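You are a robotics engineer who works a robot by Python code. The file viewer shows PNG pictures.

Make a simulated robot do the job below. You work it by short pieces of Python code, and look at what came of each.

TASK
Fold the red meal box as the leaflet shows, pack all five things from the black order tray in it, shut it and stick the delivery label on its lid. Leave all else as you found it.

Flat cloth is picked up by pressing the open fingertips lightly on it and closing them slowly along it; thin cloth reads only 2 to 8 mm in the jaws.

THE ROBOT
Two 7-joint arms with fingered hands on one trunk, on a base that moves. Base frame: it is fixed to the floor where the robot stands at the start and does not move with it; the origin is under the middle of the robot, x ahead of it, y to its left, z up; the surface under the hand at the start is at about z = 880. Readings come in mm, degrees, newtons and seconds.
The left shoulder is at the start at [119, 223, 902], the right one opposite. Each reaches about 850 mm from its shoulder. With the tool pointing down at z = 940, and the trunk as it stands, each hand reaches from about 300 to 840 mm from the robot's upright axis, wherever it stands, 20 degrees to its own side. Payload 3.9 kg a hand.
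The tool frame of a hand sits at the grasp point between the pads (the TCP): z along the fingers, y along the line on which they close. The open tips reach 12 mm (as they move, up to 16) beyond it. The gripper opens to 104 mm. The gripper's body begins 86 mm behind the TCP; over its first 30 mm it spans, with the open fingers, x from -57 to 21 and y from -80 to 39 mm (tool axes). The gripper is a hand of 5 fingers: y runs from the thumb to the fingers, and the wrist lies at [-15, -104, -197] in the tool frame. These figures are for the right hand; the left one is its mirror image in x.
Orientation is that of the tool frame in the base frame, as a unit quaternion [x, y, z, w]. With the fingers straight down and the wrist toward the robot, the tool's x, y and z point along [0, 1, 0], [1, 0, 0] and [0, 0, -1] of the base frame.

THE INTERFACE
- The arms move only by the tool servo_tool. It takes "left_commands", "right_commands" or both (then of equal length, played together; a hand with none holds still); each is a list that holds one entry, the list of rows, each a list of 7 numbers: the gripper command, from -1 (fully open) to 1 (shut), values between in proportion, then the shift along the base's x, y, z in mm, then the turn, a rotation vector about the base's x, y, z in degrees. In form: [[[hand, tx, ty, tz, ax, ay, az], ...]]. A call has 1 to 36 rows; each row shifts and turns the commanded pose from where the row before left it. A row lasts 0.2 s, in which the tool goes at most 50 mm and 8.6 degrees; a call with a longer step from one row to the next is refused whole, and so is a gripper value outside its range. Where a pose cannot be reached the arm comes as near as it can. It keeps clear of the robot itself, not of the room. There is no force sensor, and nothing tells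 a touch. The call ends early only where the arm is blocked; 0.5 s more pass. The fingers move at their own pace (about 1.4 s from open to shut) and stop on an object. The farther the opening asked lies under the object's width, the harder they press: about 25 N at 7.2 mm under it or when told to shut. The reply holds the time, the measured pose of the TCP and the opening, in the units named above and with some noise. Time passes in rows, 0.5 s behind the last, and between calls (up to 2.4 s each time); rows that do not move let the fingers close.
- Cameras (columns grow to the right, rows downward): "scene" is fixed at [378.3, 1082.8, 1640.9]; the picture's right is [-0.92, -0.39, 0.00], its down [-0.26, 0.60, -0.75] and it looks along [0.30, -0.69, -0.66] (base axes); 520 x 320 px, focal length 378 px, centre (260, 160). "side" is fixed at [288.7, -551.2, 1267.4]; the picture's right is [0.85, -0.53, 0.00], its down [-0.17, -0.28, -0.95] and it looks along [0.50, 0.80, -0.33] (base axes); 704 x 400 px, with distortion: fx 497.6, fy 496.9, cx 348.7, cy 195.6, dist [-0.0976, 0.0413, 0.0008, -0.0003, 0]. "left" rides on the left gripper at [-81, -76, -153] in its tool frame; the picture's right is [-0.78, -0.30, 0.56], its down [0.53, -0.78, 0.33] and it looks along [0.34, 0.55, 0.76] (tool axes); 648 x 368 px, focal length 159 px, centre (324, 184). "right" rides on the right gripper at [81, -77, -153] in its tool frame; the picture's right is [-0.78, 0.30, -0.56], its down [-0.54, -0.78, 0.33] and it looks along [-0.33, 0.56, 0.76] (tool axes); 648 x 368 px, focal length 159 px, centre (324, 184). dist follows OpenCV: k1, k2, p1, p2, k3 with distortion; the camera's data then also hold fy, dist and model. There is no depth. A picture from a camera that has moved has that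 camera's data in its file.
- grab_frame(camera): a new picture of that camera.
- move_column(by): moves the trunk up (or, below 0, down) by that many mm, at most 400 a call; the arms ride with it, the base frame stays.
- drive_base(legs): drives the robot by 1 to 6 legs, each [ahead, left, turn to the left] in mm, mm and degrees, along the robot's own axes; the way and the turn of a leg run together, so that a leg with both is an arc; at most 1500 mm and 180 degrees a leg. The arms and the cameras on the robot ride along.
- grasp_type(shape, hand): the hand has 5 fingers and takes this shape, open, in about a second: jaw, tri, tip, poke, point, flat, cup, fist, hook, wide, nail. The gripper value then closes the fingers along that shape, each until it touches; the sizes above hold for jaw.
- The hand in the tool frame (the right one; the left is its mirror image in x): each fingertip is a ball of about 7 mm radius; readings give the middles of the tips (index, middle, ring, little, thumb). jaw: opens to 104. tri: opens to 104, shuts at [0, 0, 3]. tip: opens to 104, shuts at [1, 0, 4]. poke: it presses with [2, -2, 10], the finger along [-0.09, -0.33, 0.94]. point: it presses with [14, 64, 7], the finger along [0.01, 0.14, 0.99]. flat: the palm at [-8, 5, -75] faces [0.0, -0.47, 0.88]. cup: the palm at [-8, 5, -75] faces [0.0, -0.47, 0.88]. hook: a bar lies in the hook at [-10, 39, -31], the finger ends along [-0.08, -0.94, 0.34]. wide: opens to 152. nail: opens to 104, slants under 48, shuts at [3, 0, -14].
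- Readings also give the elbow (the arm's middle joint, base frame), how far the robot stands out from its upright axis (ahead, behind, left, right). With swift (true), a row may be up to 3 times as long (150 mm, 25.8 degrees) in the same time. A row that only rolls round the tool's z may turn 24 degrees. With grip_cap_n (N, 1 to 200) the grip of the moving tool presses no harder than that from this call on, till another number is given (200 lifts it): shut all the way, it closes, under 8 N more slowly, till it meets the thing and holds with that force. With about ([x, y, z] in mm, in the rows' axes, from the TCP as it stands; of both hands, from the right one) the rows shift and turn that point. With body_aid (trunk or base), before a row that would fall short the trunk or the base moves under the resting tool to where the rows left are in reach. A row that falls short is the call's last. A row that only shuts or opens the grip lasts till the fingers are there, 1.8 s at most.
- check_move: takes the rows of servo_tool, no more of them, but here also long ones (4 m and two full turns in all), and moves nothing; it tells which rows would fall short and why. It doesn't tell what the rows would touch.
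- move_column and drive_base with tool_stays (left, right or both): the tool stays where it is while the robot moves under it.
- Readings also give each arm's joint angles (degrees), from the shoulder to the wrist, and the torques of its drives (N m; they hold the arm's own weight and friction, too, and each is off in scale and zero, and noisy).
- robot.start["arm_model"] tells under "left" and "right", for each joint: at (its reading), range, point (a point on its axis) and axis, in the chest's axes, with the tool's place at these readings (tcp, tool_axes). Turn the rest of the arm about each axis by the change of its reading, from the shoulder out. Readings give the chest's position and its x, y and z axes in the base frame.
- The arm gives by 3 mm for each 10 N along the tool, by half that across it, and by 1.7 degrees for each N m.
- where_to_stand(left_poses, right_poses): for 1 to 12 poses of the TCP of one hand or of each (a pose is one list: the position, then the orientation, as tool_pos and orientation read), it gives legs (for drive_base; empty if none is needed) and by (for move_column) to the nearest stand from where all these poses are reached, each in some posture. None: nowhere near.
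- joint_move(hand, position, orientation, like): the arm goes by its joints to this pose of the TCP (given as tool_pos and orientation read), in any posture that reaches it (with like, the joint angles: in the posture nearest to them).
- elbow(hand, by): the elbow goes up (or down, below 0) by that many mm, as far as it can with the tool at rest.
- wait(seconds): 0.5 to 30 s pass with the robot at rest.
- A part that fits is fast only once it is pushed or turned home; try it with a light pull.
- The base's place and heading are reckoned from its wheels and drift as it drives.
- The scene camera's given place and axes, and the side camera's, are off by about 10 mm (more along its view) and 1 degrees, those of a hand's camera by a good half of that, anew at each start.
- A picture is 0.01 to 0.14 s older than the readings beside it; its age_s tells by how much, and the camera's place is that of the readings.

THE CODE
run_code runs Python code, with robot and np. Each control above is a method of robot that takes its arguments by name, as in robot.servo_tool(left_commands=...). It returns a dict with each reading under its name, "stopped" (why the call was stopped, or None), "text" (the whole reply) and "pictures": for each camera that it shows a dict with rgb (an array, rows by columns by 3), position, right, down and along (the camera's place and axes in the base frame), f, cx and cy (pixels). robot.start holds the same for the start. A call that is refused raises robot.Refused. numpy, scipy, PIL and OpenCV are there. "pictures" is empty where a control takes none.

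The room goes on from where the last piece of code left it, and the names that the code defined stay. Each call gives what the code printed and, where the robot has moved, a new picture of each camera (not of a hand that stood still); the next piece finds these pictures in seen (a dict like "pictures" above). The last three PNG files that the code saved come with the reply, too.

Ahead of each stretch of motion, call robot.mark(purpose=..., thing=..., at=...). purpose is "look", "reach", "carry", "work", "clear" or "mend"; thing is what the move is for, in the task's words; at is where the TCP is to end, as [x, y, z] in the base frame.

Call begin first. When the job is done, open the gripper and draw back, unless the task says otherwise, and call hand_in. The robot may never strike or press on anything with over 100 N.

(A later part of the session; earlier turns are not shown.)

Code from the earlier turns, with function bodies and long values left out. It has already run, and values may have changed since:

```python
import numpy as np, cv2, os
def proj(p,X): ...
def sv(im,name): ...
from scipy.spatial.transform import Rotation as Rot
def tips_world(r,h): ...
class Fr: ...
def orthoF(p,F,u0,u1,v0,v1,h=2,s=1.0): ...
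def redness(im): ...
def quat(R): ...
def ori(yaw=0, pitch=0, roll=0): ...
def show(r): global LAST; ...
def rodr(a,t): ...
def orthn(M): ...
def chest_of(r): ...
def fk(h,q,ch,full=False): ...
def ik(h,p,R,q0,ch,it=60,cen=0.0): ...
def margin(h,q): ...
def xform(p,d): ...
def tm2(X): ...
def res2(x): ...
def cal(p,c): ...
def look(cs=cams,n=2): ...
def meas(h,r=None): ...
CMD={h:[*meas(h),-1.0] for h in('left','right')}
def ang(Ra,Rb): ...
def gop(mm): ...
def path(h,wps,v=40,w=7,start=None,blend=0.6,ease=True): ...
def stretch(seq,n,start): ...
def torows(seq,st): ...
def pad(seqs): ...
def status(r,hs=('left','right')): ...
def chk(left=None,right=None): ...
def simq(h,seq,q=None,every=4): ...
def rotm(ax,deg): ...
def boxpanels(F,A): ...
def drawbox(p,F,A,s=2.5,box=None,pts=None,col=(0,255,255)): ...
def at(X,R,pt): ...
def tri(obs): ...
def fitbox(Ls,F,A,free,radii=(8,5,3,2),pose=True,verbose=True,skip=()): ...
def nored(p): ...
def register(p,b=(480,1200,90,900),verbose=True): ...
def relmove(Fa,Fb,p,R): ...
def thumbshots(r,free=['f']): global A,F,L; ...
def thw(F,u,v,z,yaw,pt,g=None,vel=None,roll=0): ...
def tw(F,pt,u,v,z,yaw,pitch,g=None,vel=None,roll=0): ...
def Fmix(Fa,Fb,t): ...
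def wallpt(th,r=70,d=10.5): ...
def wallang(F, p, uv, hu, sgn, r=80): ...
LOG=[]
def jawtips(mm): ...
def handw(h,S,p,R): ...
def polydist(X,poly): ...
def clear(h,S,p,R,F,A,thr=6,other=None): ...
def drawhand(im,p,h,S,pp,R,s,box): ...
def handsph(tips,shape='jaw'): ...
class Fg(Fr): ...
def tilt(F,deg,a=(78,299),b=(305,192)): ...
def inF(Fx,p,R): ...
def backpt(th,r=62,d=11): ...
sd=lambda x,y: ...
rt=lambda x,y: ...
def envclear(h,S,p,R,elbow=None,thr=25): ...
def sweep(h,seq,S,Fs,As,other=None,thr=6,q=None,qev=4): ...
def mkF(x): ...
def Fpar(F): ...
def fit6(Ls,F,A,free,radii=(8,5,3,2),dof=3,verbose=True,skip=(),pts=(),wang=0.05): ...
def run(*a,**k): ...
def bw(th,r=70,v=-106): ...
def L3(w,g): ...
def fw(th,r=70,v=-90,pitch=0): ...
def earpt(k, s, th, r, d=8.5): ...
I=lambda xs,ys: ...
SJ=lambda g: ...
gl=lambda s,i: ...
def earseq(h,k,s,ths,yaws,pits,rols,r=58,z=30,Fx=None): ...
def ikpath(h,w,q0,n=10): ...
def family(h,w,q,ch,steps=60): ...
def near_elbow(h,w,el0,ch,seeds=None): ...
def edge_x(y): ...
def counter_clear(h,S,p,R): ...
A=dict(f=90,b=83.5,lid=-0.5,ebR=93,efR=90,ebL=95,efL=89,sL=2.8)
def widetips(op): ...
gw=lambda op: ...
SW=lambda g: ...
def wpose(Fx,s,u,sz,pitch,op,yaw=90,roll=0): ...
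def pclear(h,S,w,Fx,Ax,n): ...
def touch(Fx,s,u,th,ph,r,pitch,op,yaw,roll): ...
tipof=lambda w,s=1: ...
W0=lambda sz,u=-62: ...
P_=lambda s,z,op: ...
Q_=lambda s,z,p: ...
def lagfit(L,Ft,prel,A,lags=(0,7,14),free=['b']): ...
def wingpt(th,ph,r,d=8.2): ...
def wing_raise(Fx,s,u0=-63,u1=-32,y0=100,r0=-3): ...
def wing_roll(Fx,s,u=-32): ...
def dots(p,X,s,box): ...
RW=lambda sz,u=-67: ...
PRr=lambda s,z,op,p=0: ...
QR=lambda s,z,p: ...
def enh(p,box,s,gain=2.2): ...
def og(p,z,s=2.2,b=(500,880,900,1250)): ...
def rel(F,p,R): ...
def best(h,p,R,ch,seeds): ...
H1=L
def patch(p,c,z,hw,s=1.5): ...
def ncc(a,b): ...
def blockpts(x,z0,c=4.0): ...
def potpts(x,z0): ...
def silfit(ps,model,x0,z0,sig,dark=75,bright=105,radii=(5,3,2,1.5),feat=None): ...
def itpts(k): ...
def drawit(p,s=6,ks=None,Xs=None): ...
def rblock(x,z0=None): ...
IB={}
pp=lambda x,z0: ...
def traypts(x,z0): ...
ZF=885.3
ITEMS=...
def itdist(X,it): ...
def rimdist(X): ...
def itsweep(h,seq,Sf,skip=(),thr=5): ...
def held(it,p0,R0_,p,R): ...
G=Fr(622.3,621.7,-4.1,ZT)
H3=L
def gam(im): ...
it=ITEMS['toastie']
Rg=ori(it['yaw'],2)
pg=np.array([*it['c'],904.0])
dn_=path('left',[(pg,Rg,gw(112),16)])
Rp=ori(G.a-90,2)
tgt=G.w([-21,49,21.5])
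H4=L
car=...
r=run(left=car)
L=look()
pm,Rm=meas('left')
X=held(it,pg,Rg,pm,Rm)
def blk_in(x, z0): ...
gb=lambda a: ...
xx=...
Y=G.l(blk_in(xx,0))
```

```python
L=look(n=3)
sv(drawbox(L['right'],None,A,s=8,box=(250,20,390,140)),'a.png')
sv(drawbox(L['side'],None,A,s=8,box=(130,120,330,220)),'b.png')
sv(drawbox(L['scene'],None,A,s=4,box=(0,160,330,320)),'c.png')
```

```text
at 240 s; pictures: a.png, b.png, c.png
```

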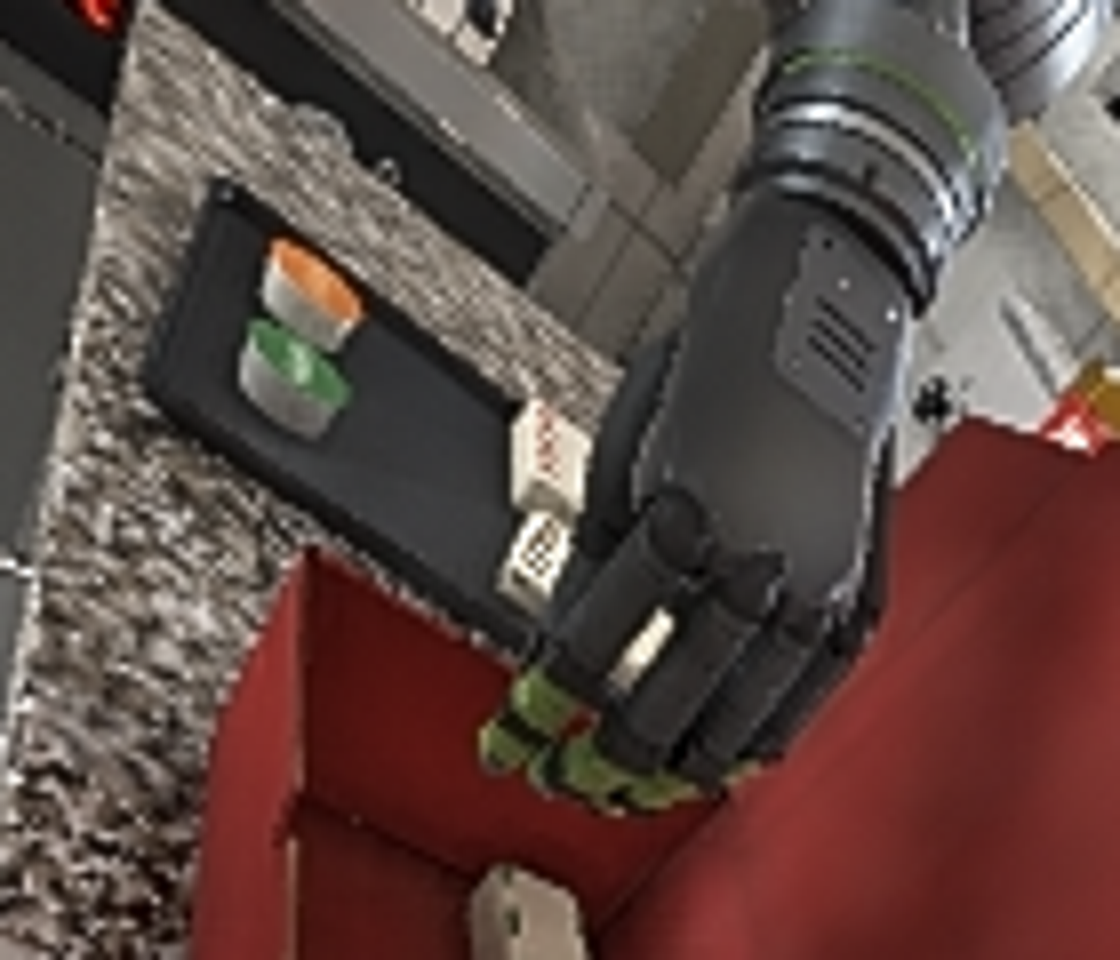

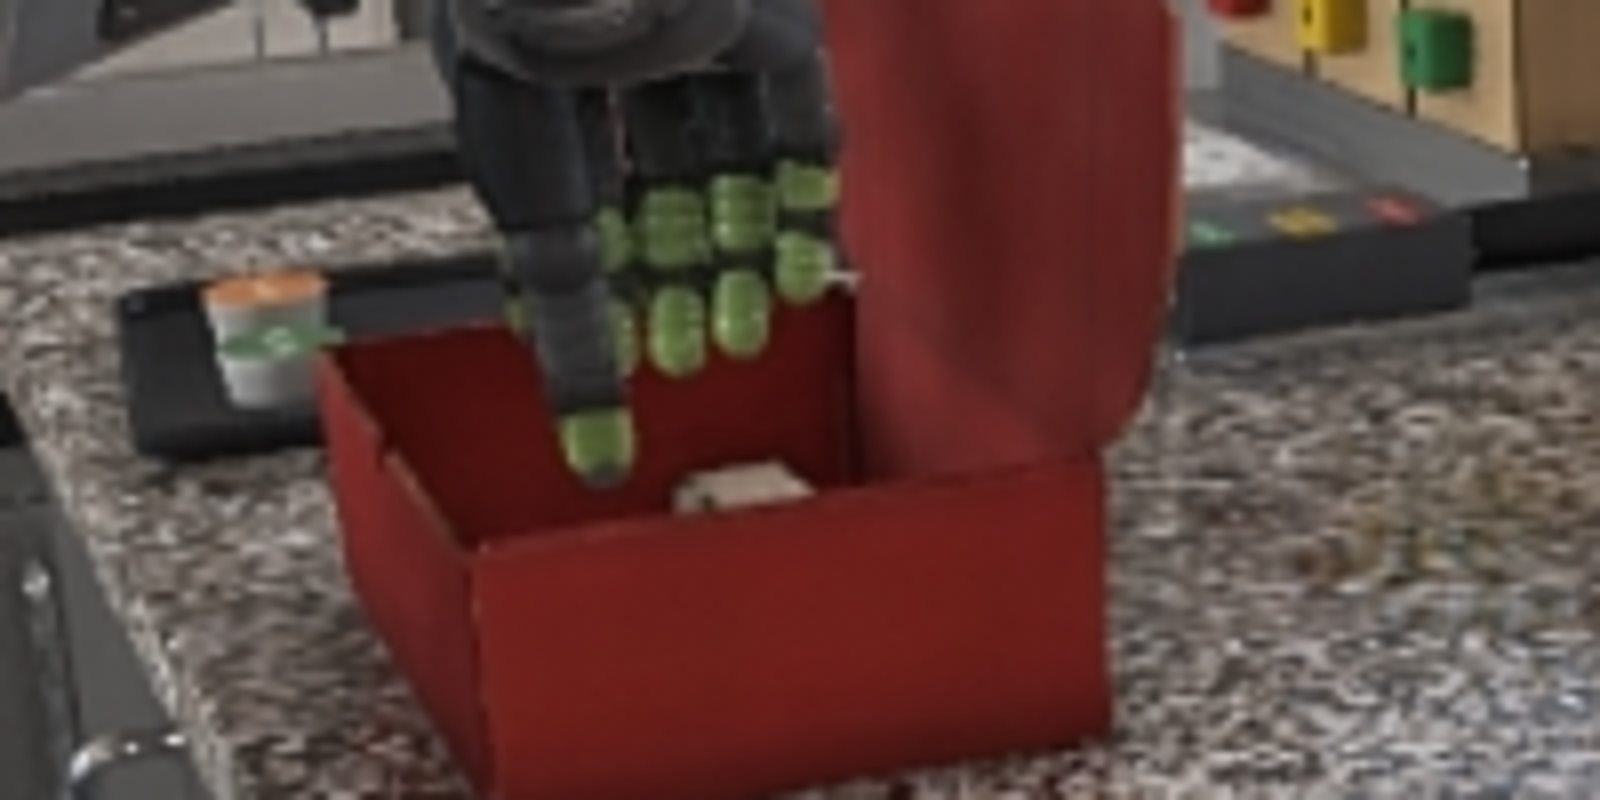

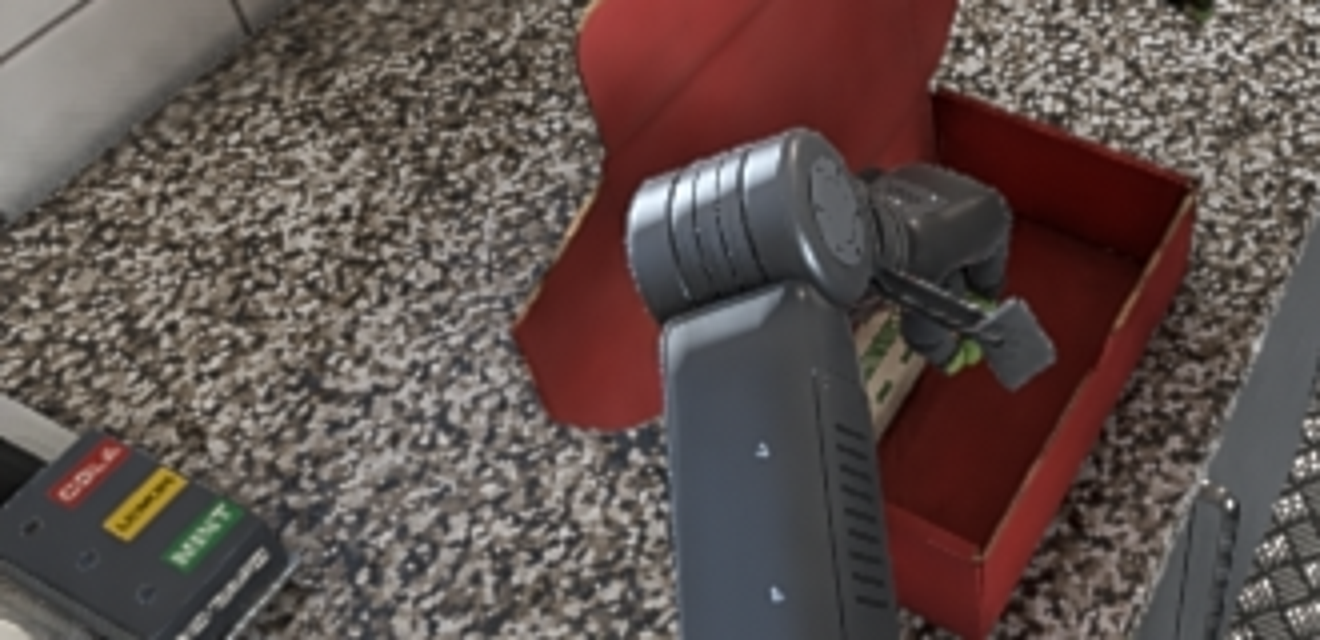

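```python
def toolview(p,pm,Rm,x0,y=(-90,90),z=(-110,25),s=5):
    ys=np.arange(y[0],y[1],1/s); zs_=np.arange(z[0],z[1],1/s); Z,Y=np.meshgrid(zs_,ys,indexing='ij')
    X=np.stack([np.full(Y.size,x0),Y.ravel(),Z.ravel()],-1)@Rm.T+pm
    u=proj(p,X).reshape(Y.shape+(2,)).astype(np.float32); im=gam(cv2.remap(p['rgb'],u[...,0]-.5,u[...,1]-.5,cv2.INTER_CUBIC).astype(float)).copy()
    for yy in range(-80,90,20):
        for zz in range(-100,25,20): cv2.circle(im,(int((yy-y[0])*s),int((zz-z[0])*s)),2,(255,0,0) if (yy==0 or zz==0) else (0,255,255),-1)
    return im
Rg_=ori(ITEMS['toastie']['yaw'],2)
a=toolview(H4['left'],pg+[0,0,0.5],Rg_,0.0); b=toolview(H4['left'],pg+[0,0,0.5],Rg_,-6.0)
c=toolview(H3['right'],pg+[0,0,42],Rg_,0.0)
sv(np.concatenate([a,b],1),'a.png'); sv(c,'b.png')
S=SW(gw(101)); print(S[S[:,4]==0].round(0)[:,:4].tolist()); print(S[S[:,4]==4].round(0)[:,:4].tolist())
for r_,c_ in LOG[-3:]: print(r_['left_joint torques'],r_['left_joint angles'])
```

```text
[[10.0, 30.0, -70.0, 10.0], [10.0, 34.0, -65.0, 9.0], [9.0, 38.0, -59.0, 9.0], [9.0, 42.0, -54.0, 9.0], [9.0, 46.0, -49.0, 8.0], [8.0, 50.0, -44.0, 8.0], [8.0, 54.0, -38.0, 8.0], [8.0, 54.0, -38.0, 8.0], [8.0, 56.0, -32.0, 8.0], [7.0, 57.0, -27.0, 8.0], [7.0, 58.0, -21.0, 8.0], [7.0, 59.0, -15.0, 8.0], [7.0, 59.0, -15.0, 8.0], [7.0, 59.0, -9.0, 8.0], [6.0, 58.0, -3.0, 8.0], [6.0, 58.0, 3.0, 8.0]]
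[[4.0, -27.0, -92.0, 17.0], [4.0, -30.0, -86.0, 16.0], [4.0, -33.0, -81.0, 16.0], [3.0, -36.0, -75.0, 15.0], [3.0, -39.0, -70.0, 14.0], [3.0, -42.0, -64.0, 14.0], [2.0, -45.0, -59.0, 13.0], [2.0, -48.0, -53.0, 13.0], [2.0, -51.0, -48.0, 12.0], [2.0, -51.0, -48.0, 10.0], [2.0, -52.0, -42.0, 10.0], [2.0, -53.0, -36.0, 10.0], [1.0, -54.0, -30.0, 10.0], [1.0, -56.0, -24.0, 10.0], [1.0, -57.0, -18.0, 10.0], [1.0, -57.0, -18.0, 10.0], [1.0, -57.0, -12.0, 10.0], [0.0, -58.0, -5.0, 10.0], [0.0, -58.0, 2.0, 10.0]]
[18.52, 10.43, 4.82, 4.05, 0.05, 1.0, 0.04] [58.3, 57.1, -48.3, 58.0, 77.7, -54.2, -14.7]
[18.01, 8.6, 3.78, 3.18, 0.07, 0.95, -0.02] [54.9, 54.9, -47.9, 54.7, 78.3, -50.4, -17.3]
[19.0, 2.69, 5.43, 3.27, 0.38, 0.68, -0.03] [60.7, 36.5, -56.9, 100.5, 92.2, -76.0, -37.7]
at 240 s; pictures: a.png, b.png
```

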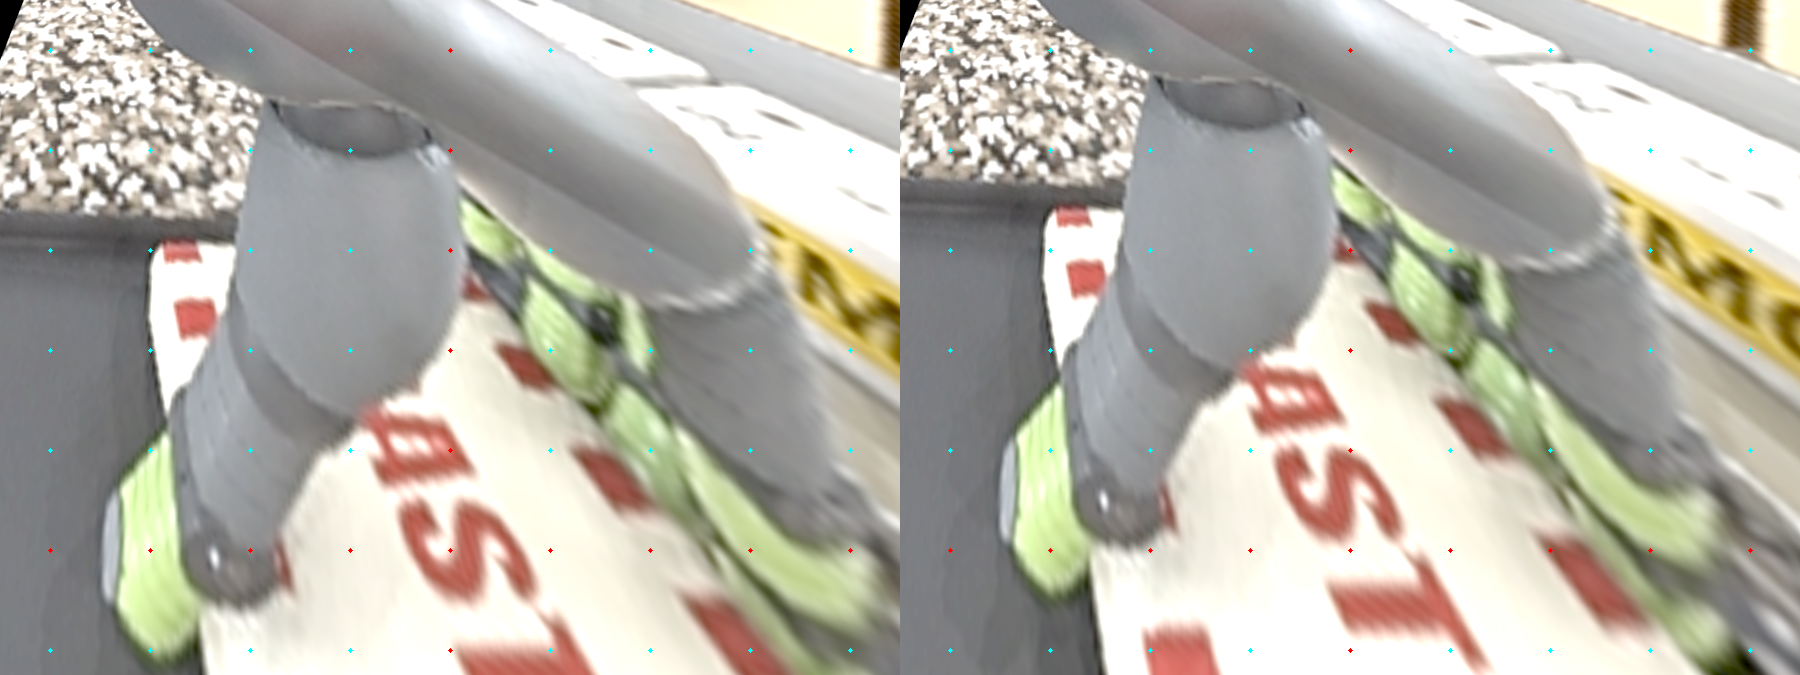

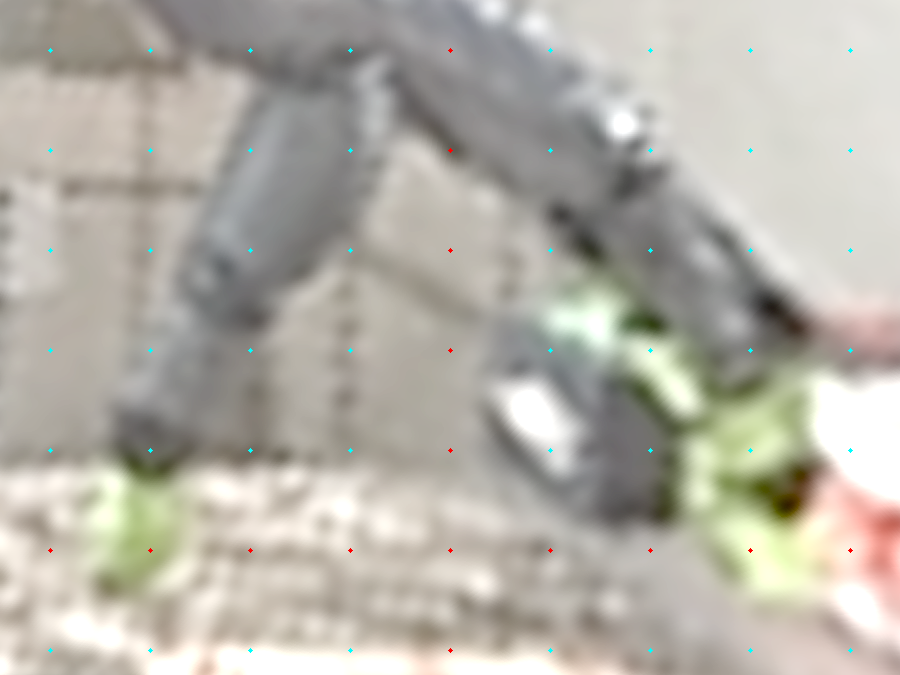

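```python
bx=(250,150,370,300)
def tipsimg(p,T,pm,Rm,s=5): return gam(drawbox(p,None,A,s=s,box=bx,pts=np.array(T)@Rm.T+pm).astype(float))
ims=[tipsimg(H3['left'],[[-6.0, 63.5, -0.2], [10.1, 62.8, 2.7], [28.0, 62.9, -2.1], [-0.6, -62.9, -1.1]],pg+[0,0,42],Rg_),
     tipsimg(H4['left'],[[-6.3, 56.9, 2.6], [11.3, 54.8, 3.5], [28.1, 55.7, -0.1], [0.7, -60.5, 0.6]],pg+[-0.7,0,0.5],Rg_),
     tipsimg(H1['left'],widetips(72)*[-1,1,1],np.array([608.4,1037,1010.5]),ori(-8,0))]
sv(np.concatenate(ims,1),'a.png')
a=toolview(H3['left'],pg+[0,0,42],Rg_,0.0); sv(a,'b.png')
```

```text
at 240 s; pictures: a.png, b.png
```

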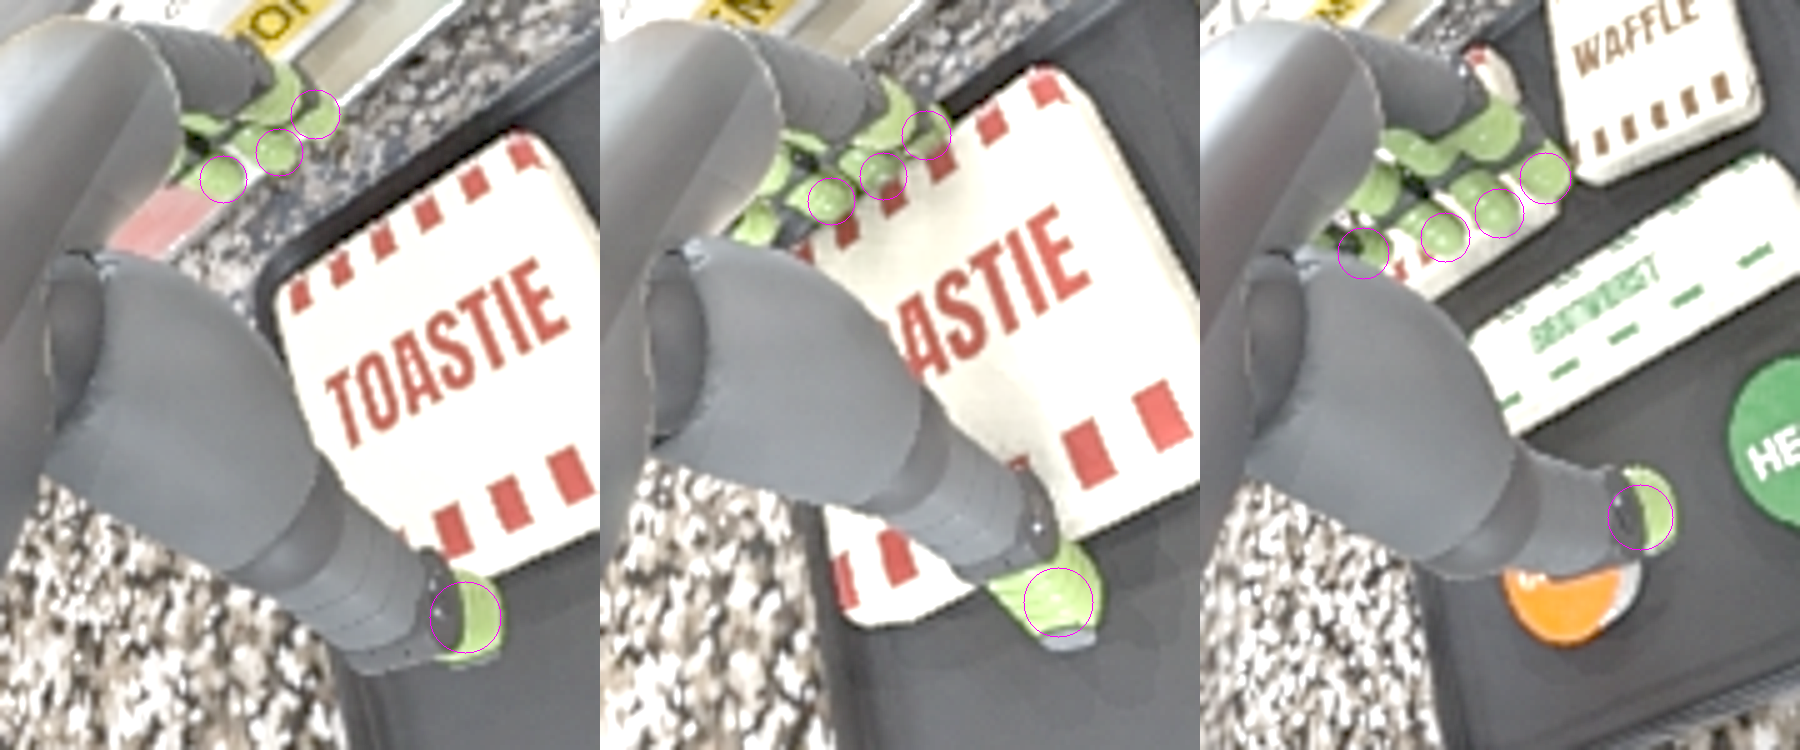

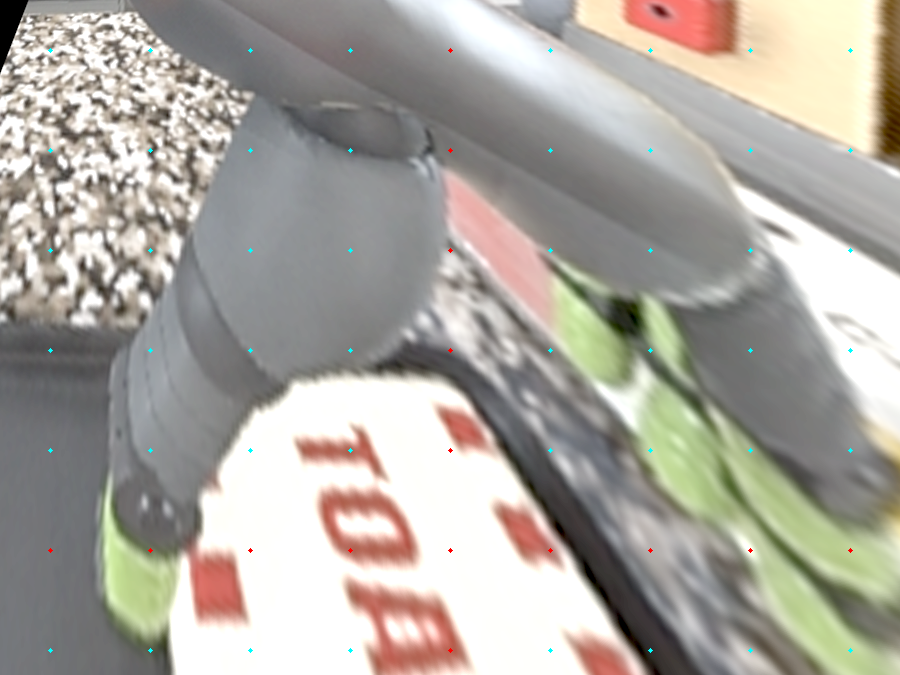

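```python
it=ITEMS['toastie']; Rg=ori(it['yaw'],6.5); pg=np.array([*it['c'],901.5])
go=path('left',[(G.w([-24,80,120]),ori(G.a-84,2),gw(15),30),(np.array([665,915,1005.]),ori(-45,4),gw(80)),(pg+[-12,-20,62],Rg,gw(116)),(pg+[0,0,46],Rg,gw(116),25)],v=45,w=8,blend=0.9)
sweep('left',go,SW,G,A,qev=99); itsweep('left',go,SW)
robot.mark(purpose='mend',thing='toastie packet',at=list(map(float,pg)))
r=run(left=go); print(r['left_fingertips'])
L=look(); H5=L
p5=register(L['left'],b=(490,880,760,1250))
x5=silfit([p5,L['right']],rblock,IB['toastie'],0,[10,10,10,.1,.1,.1,.1,.1],radii=(10,6,3,2,1.5))
xw=silfit([p5],rblock,IB['waffle'],0,[10,10,10,.1,.1,.1,.1,.1],radii=(6,3,2,1.5))
sv(drawit(p5,5,Xs=[rblock(x5),rblock(xw)]),'a.png')
```

```text
0 [600. 686. 994.] [ 61.  40. -58. 102.  93. -74. -36.]   
13 [ 781. 1110.  948.] [ 50.  57. -37.  61.  75. -52. -16.]   
t 244.3 stopped: None
  left [ 781.6 1109.4  947.6] err [ 0.54 -0.26  0.1 ] rot [-0.3 -0.1 -0.1] wide 112.0 q [ 54.  59. -45.  62.  79. -49. -15.] elb [ 355. 1110. 1131.]
  right [ 545.2  399.5 1029.2] err [ 2.35  0.07 -0.95] rot [-0.1  0.1 -0. ] wide 43.1 q [ 60.  74. -59. 121. 105. -52. -29.] elb [ 263.   83. 1184.]
[[-5.9, 61.8, 1.8], [10.7, 64.9, 0.6], [27.7, 64.7, -3.9], [43.4, 62.3, -23.7], [0.2, -66.1, -2.1]]
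n 31 dpos [-0.41 -0.72 -0.17] drot [-0.04  0.11  0.03] med 0.3457988966255172
[ 775.1 1108.1   -9.   100.7   99.6   26.   885.9    6.8] [114, 13] med 0.09200000000000001
[760.2 991.6 -20.7 110.6  85.1  18.6 886.5   6. ] [174] med 0.072
at 244 s; pictures: scene, left, side, a.png
```

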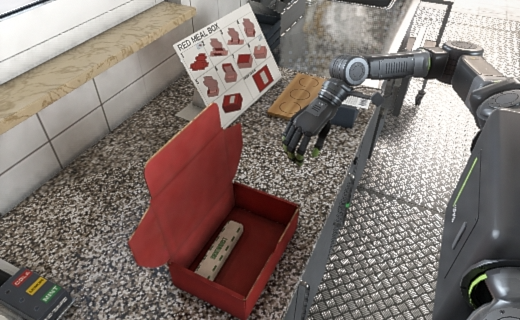

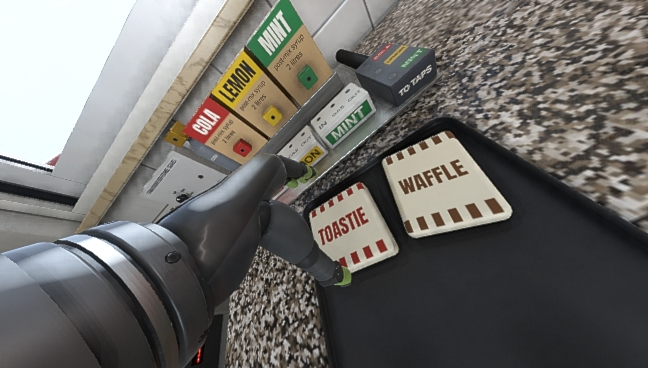

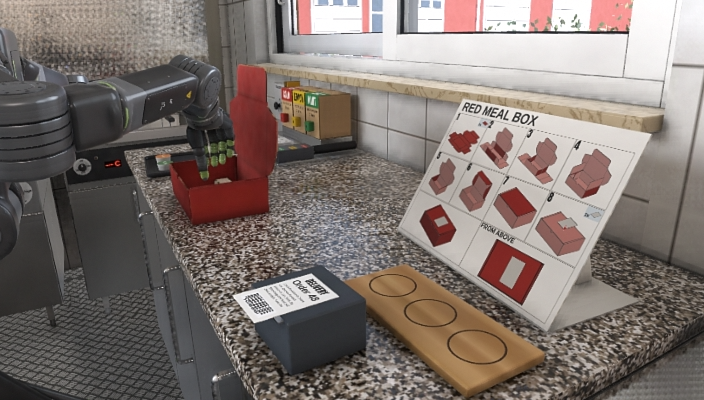

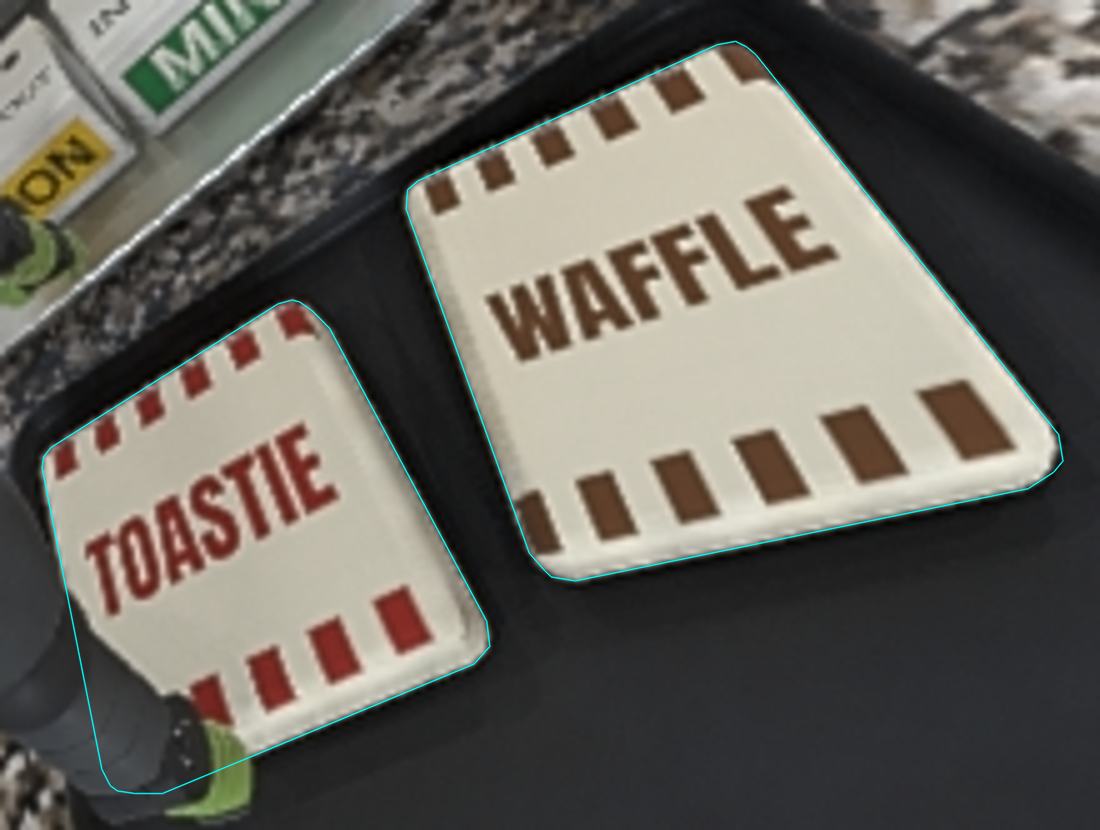

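```python
it.update(c=x5[:2]+[0.4,0.8],yaw=x5[2]); Rg=ori(it['yaw'],6.5); pg=np.array([*it['c'],901.0])
dn_=path('left',[(pg+[0,0,20],Rg,gw(116),16),(pg,Rg,gw(116),12)])
robot.mark(purpose='reach',thing='toastie packet',at=list(map(float,pg)))
r=run(left=dn_+[[pg,Rg,1.0]],grip_cap_n=9); print(r['left_fingertips'],r['left_opening'])
Lg=look(['left'])
sv(gam(drawbox(Lg['left'],None,A,s=6,box=(250,140,410,300),pts=tips_world(r,'left')).astype(float)),'a.png')
```

```text
t 246.5 stopped: None
  left [ 776.5 1108.7  900.2] err [ 0.98 -0.17 -0.8 ] rot [-0.3  0.   0.1] wide 102.9 q [ 49.  57. -44.  59.  80. -44. -19.] elb [ 354. 1102. 1114.]
  right [ 545.3  399.4 1029.1] err [ 2.45 -0.03 -1.05] rot [-0.1  0.2 -0. ] wide 43.1 q [ 60.  74. -59. 121. 105. -52. -29.] elb [ 263.   83. 1184.]
[[-6.0, 58.0, 2.5], [11.4, 52.3, 4.4], [27.4, 53.3, -0.9], [42.4, 53.7, -18.7], [0.2, -62.3, 0.3]] 102.9
at 246 s; pictures: scene, left, side, a.png
```

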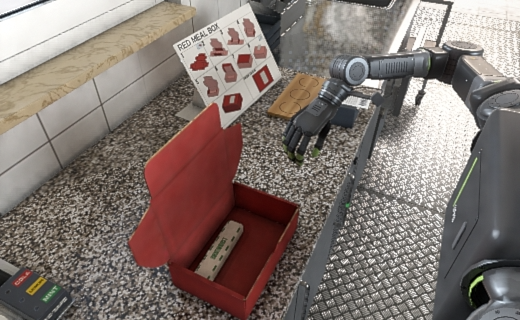

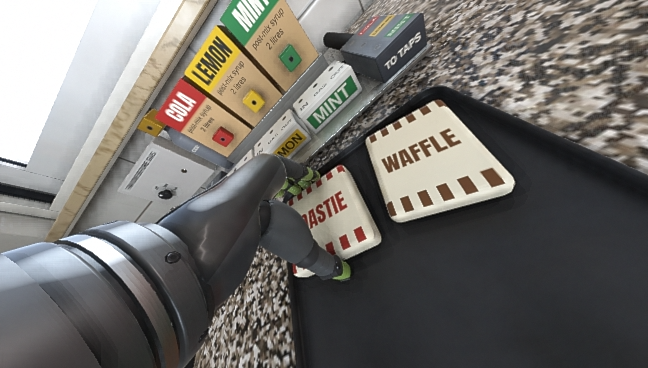

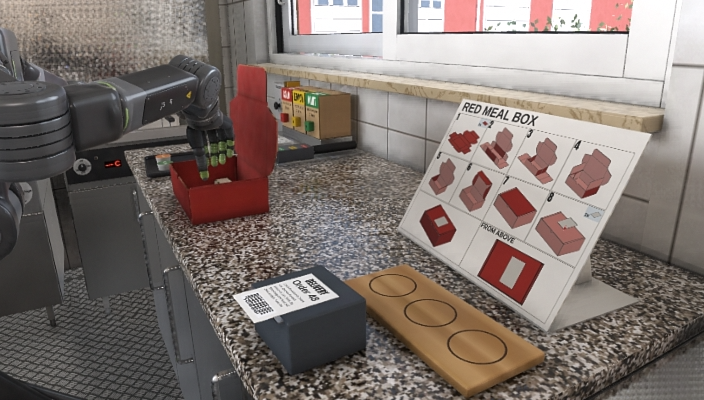

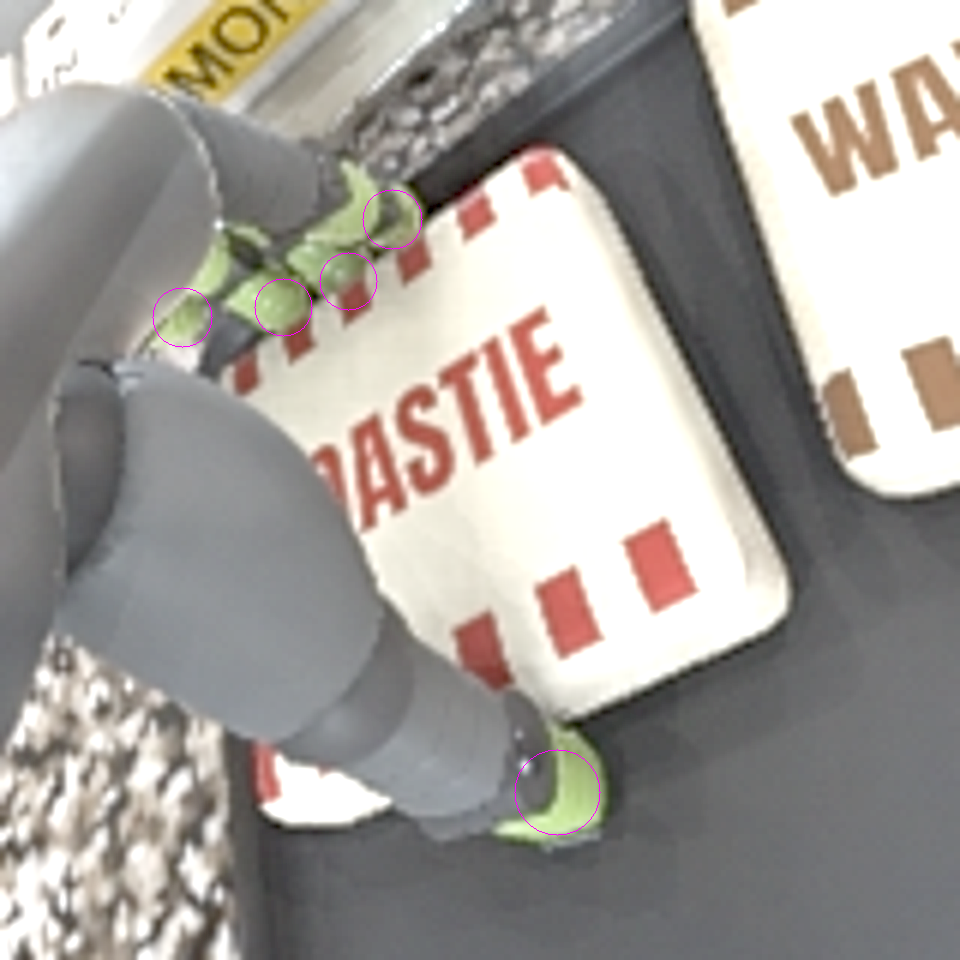

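```python
robot.mark(purpose='carry',thing='toastie packet',at=list(map(float,G.w([-21,49,21]))))
r=run(left=path('left',[(pg+[0,0,16],Rg,1.0,6)])); print(r['left_fingertips'],r['left_opening'])
L=look(['left','right'])
sv(np.concatenate([gam(drawbox(p,None,A,s=5,box=(250,140,410,300)).astype(float)) for p in (Lg['left'],L['left'])],1),'a.png')
sv(drawbox(L['right'],None,A,s=9,box=(275,30,375,130)),'c.png')
```

```text
t 247.6 stopped: None
  left [ 775.6 1107.8  918. ] err [ 0.08 -1.07  1.  ] rot [-0.3  0.   0.1] wide 96.8 q [ 51.  59. -47.  61.  81. -45. -17.] elb [ 352. 1106. 1124.]
  right [ 545.2  399.6 1029.2] err [ 2.35  0.17 -0.95] rot [-0.1  0.2 -0. ] wide 43.1 q [ 60.  74. -59. 121. 105. -52. -29.] elb [ 263.   83. 1184.]
[[-5.7, 54.3, 3.6], [11.6, 51.9, 3.7], [27.4, 53.3, -0.9], [43.1, 47.2, -14.2], [-0.5, -61.8, 0.4]] 96.8
at 248 s; pictures: scene, left, side, a.png, c.png
```

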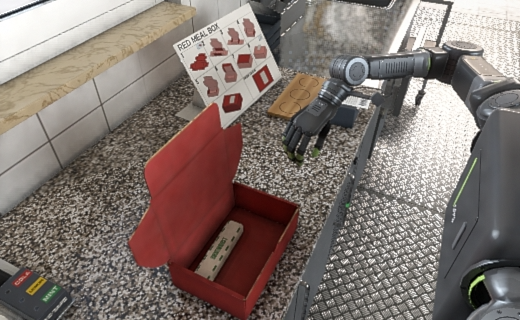

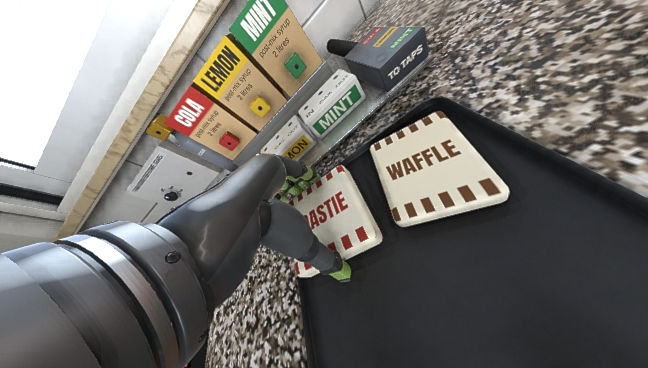

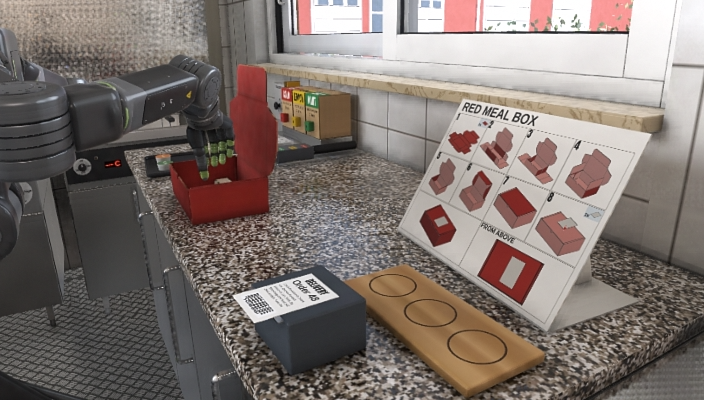

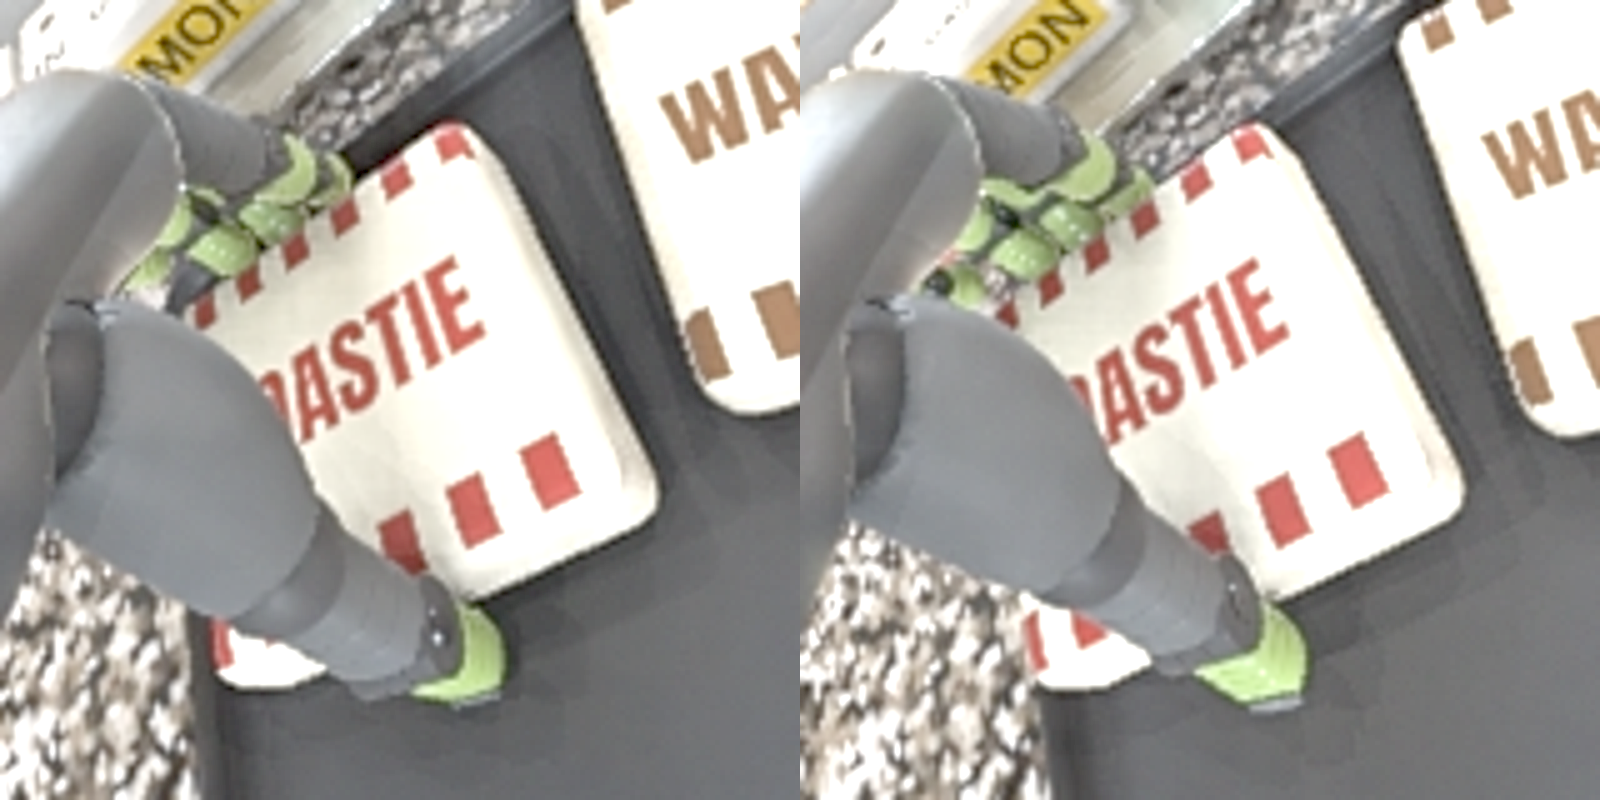

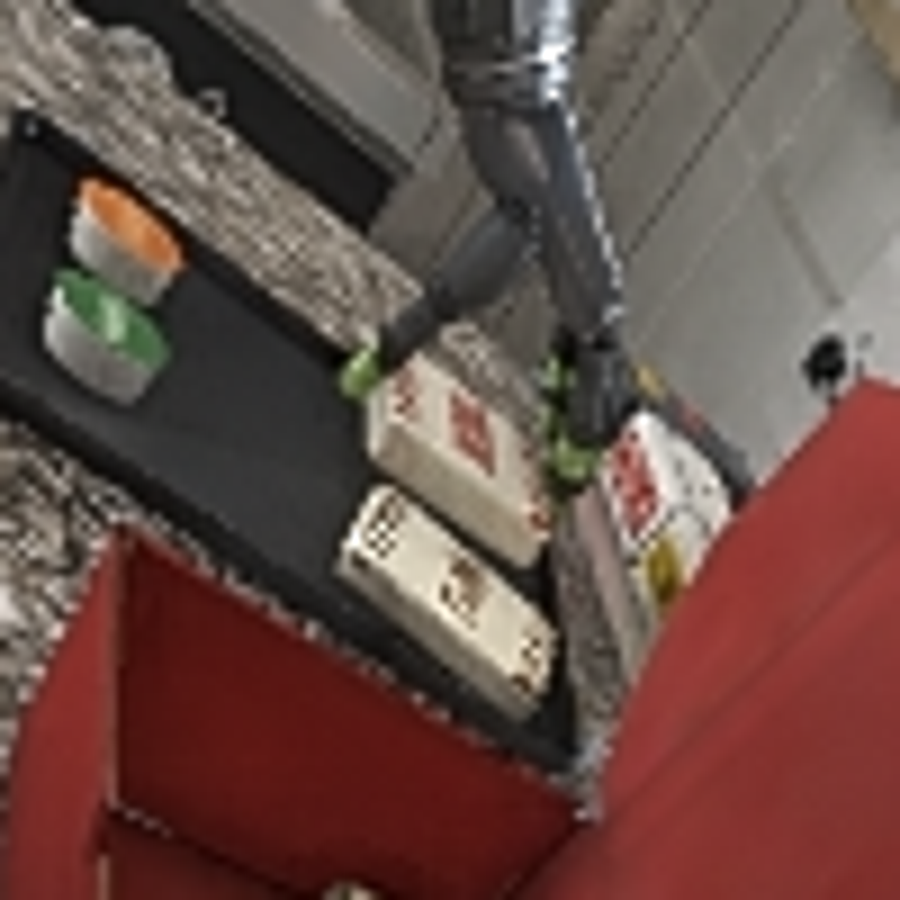

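```python
Lh1=L
Rp=ori(G.a-90,6.5)
car=path('left',[(pg+[-12,-12,38],Rg,1.0,20),(np.array([690,975,958.]),ori(-38,6.5),1.0,32)],blend=0.9,w=6)
r=run(left=car); print(r['left_fingertips'],r['left_opening'])
L=look(['left'])
sv(np.concatenate([gam(drawbox(p,None,A,s=5,box=(250,140,410,300)).astype(float)) for p in (Lh1['left'],L['left'])],1),'a.png')
def shiftof(a,b,box):
    x0,y0,x1,y1=box; f=lambda p:cv2.resize(p['rgb'][y0:y1,x0:x1,1].astype(np.float32),None,fx=4,fy=4,interpolation=cv2.INTER_CUBIC)
    A_,B_=f(a),f(b); m=cv2.matchTemplate(B_,A_[16:-16,16:-16],cv2.TM_CCOEFF_NORMED); j,i=np.unravel_index(m.argmax(),m.shape); return (i-16)/4,(j-16)/4,round(float(m.max()),2)
for bx_ in [(315,188,352,228),(332,220,372,252)]: print(shiftof(Lg['left'],Lh1['left'],bx_),shiftof(Lh1['left'],L['left'],bx_))
```

```text
t 249.7 stopped: None
  left [690.1 974.5 957.5] err [ 0.1 -0.5 -0.5] rot [-0.2  0.1 -0.2] wide 96.7 q [ 44.  68. -44.  91.  93. -51. -27.] elb [ 305. 1137. 1140.]
  right [ 545.   399.4 1029.2] err [ 2.15 -0.03 -0.95] rot [-0.1  0.1 -0. ] wide 43.1 q [ 60.  74. -59. 121. 105. -52. -29.] elb [ 263.   83. 1184.]
[[-5.7, 54.3, 3.6], [11.6, 51.9, 3.7], [27.4, 53.3, -0.9], [43.1, 47.2, -14.2], [-0.5, -61.8, 0.4]] 96.7
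(np.float64(0.75), np.float64(0.25), 0.98) (np.float64(-0.25), np.float64(-0.25), 0.99)
(np.float64(1.75), np.float64(0.0), 0.99) (np.float64(-0.25), np.float64(0.0), 0.99)
at 250 s; pictures: scene, left, side, a.png
```

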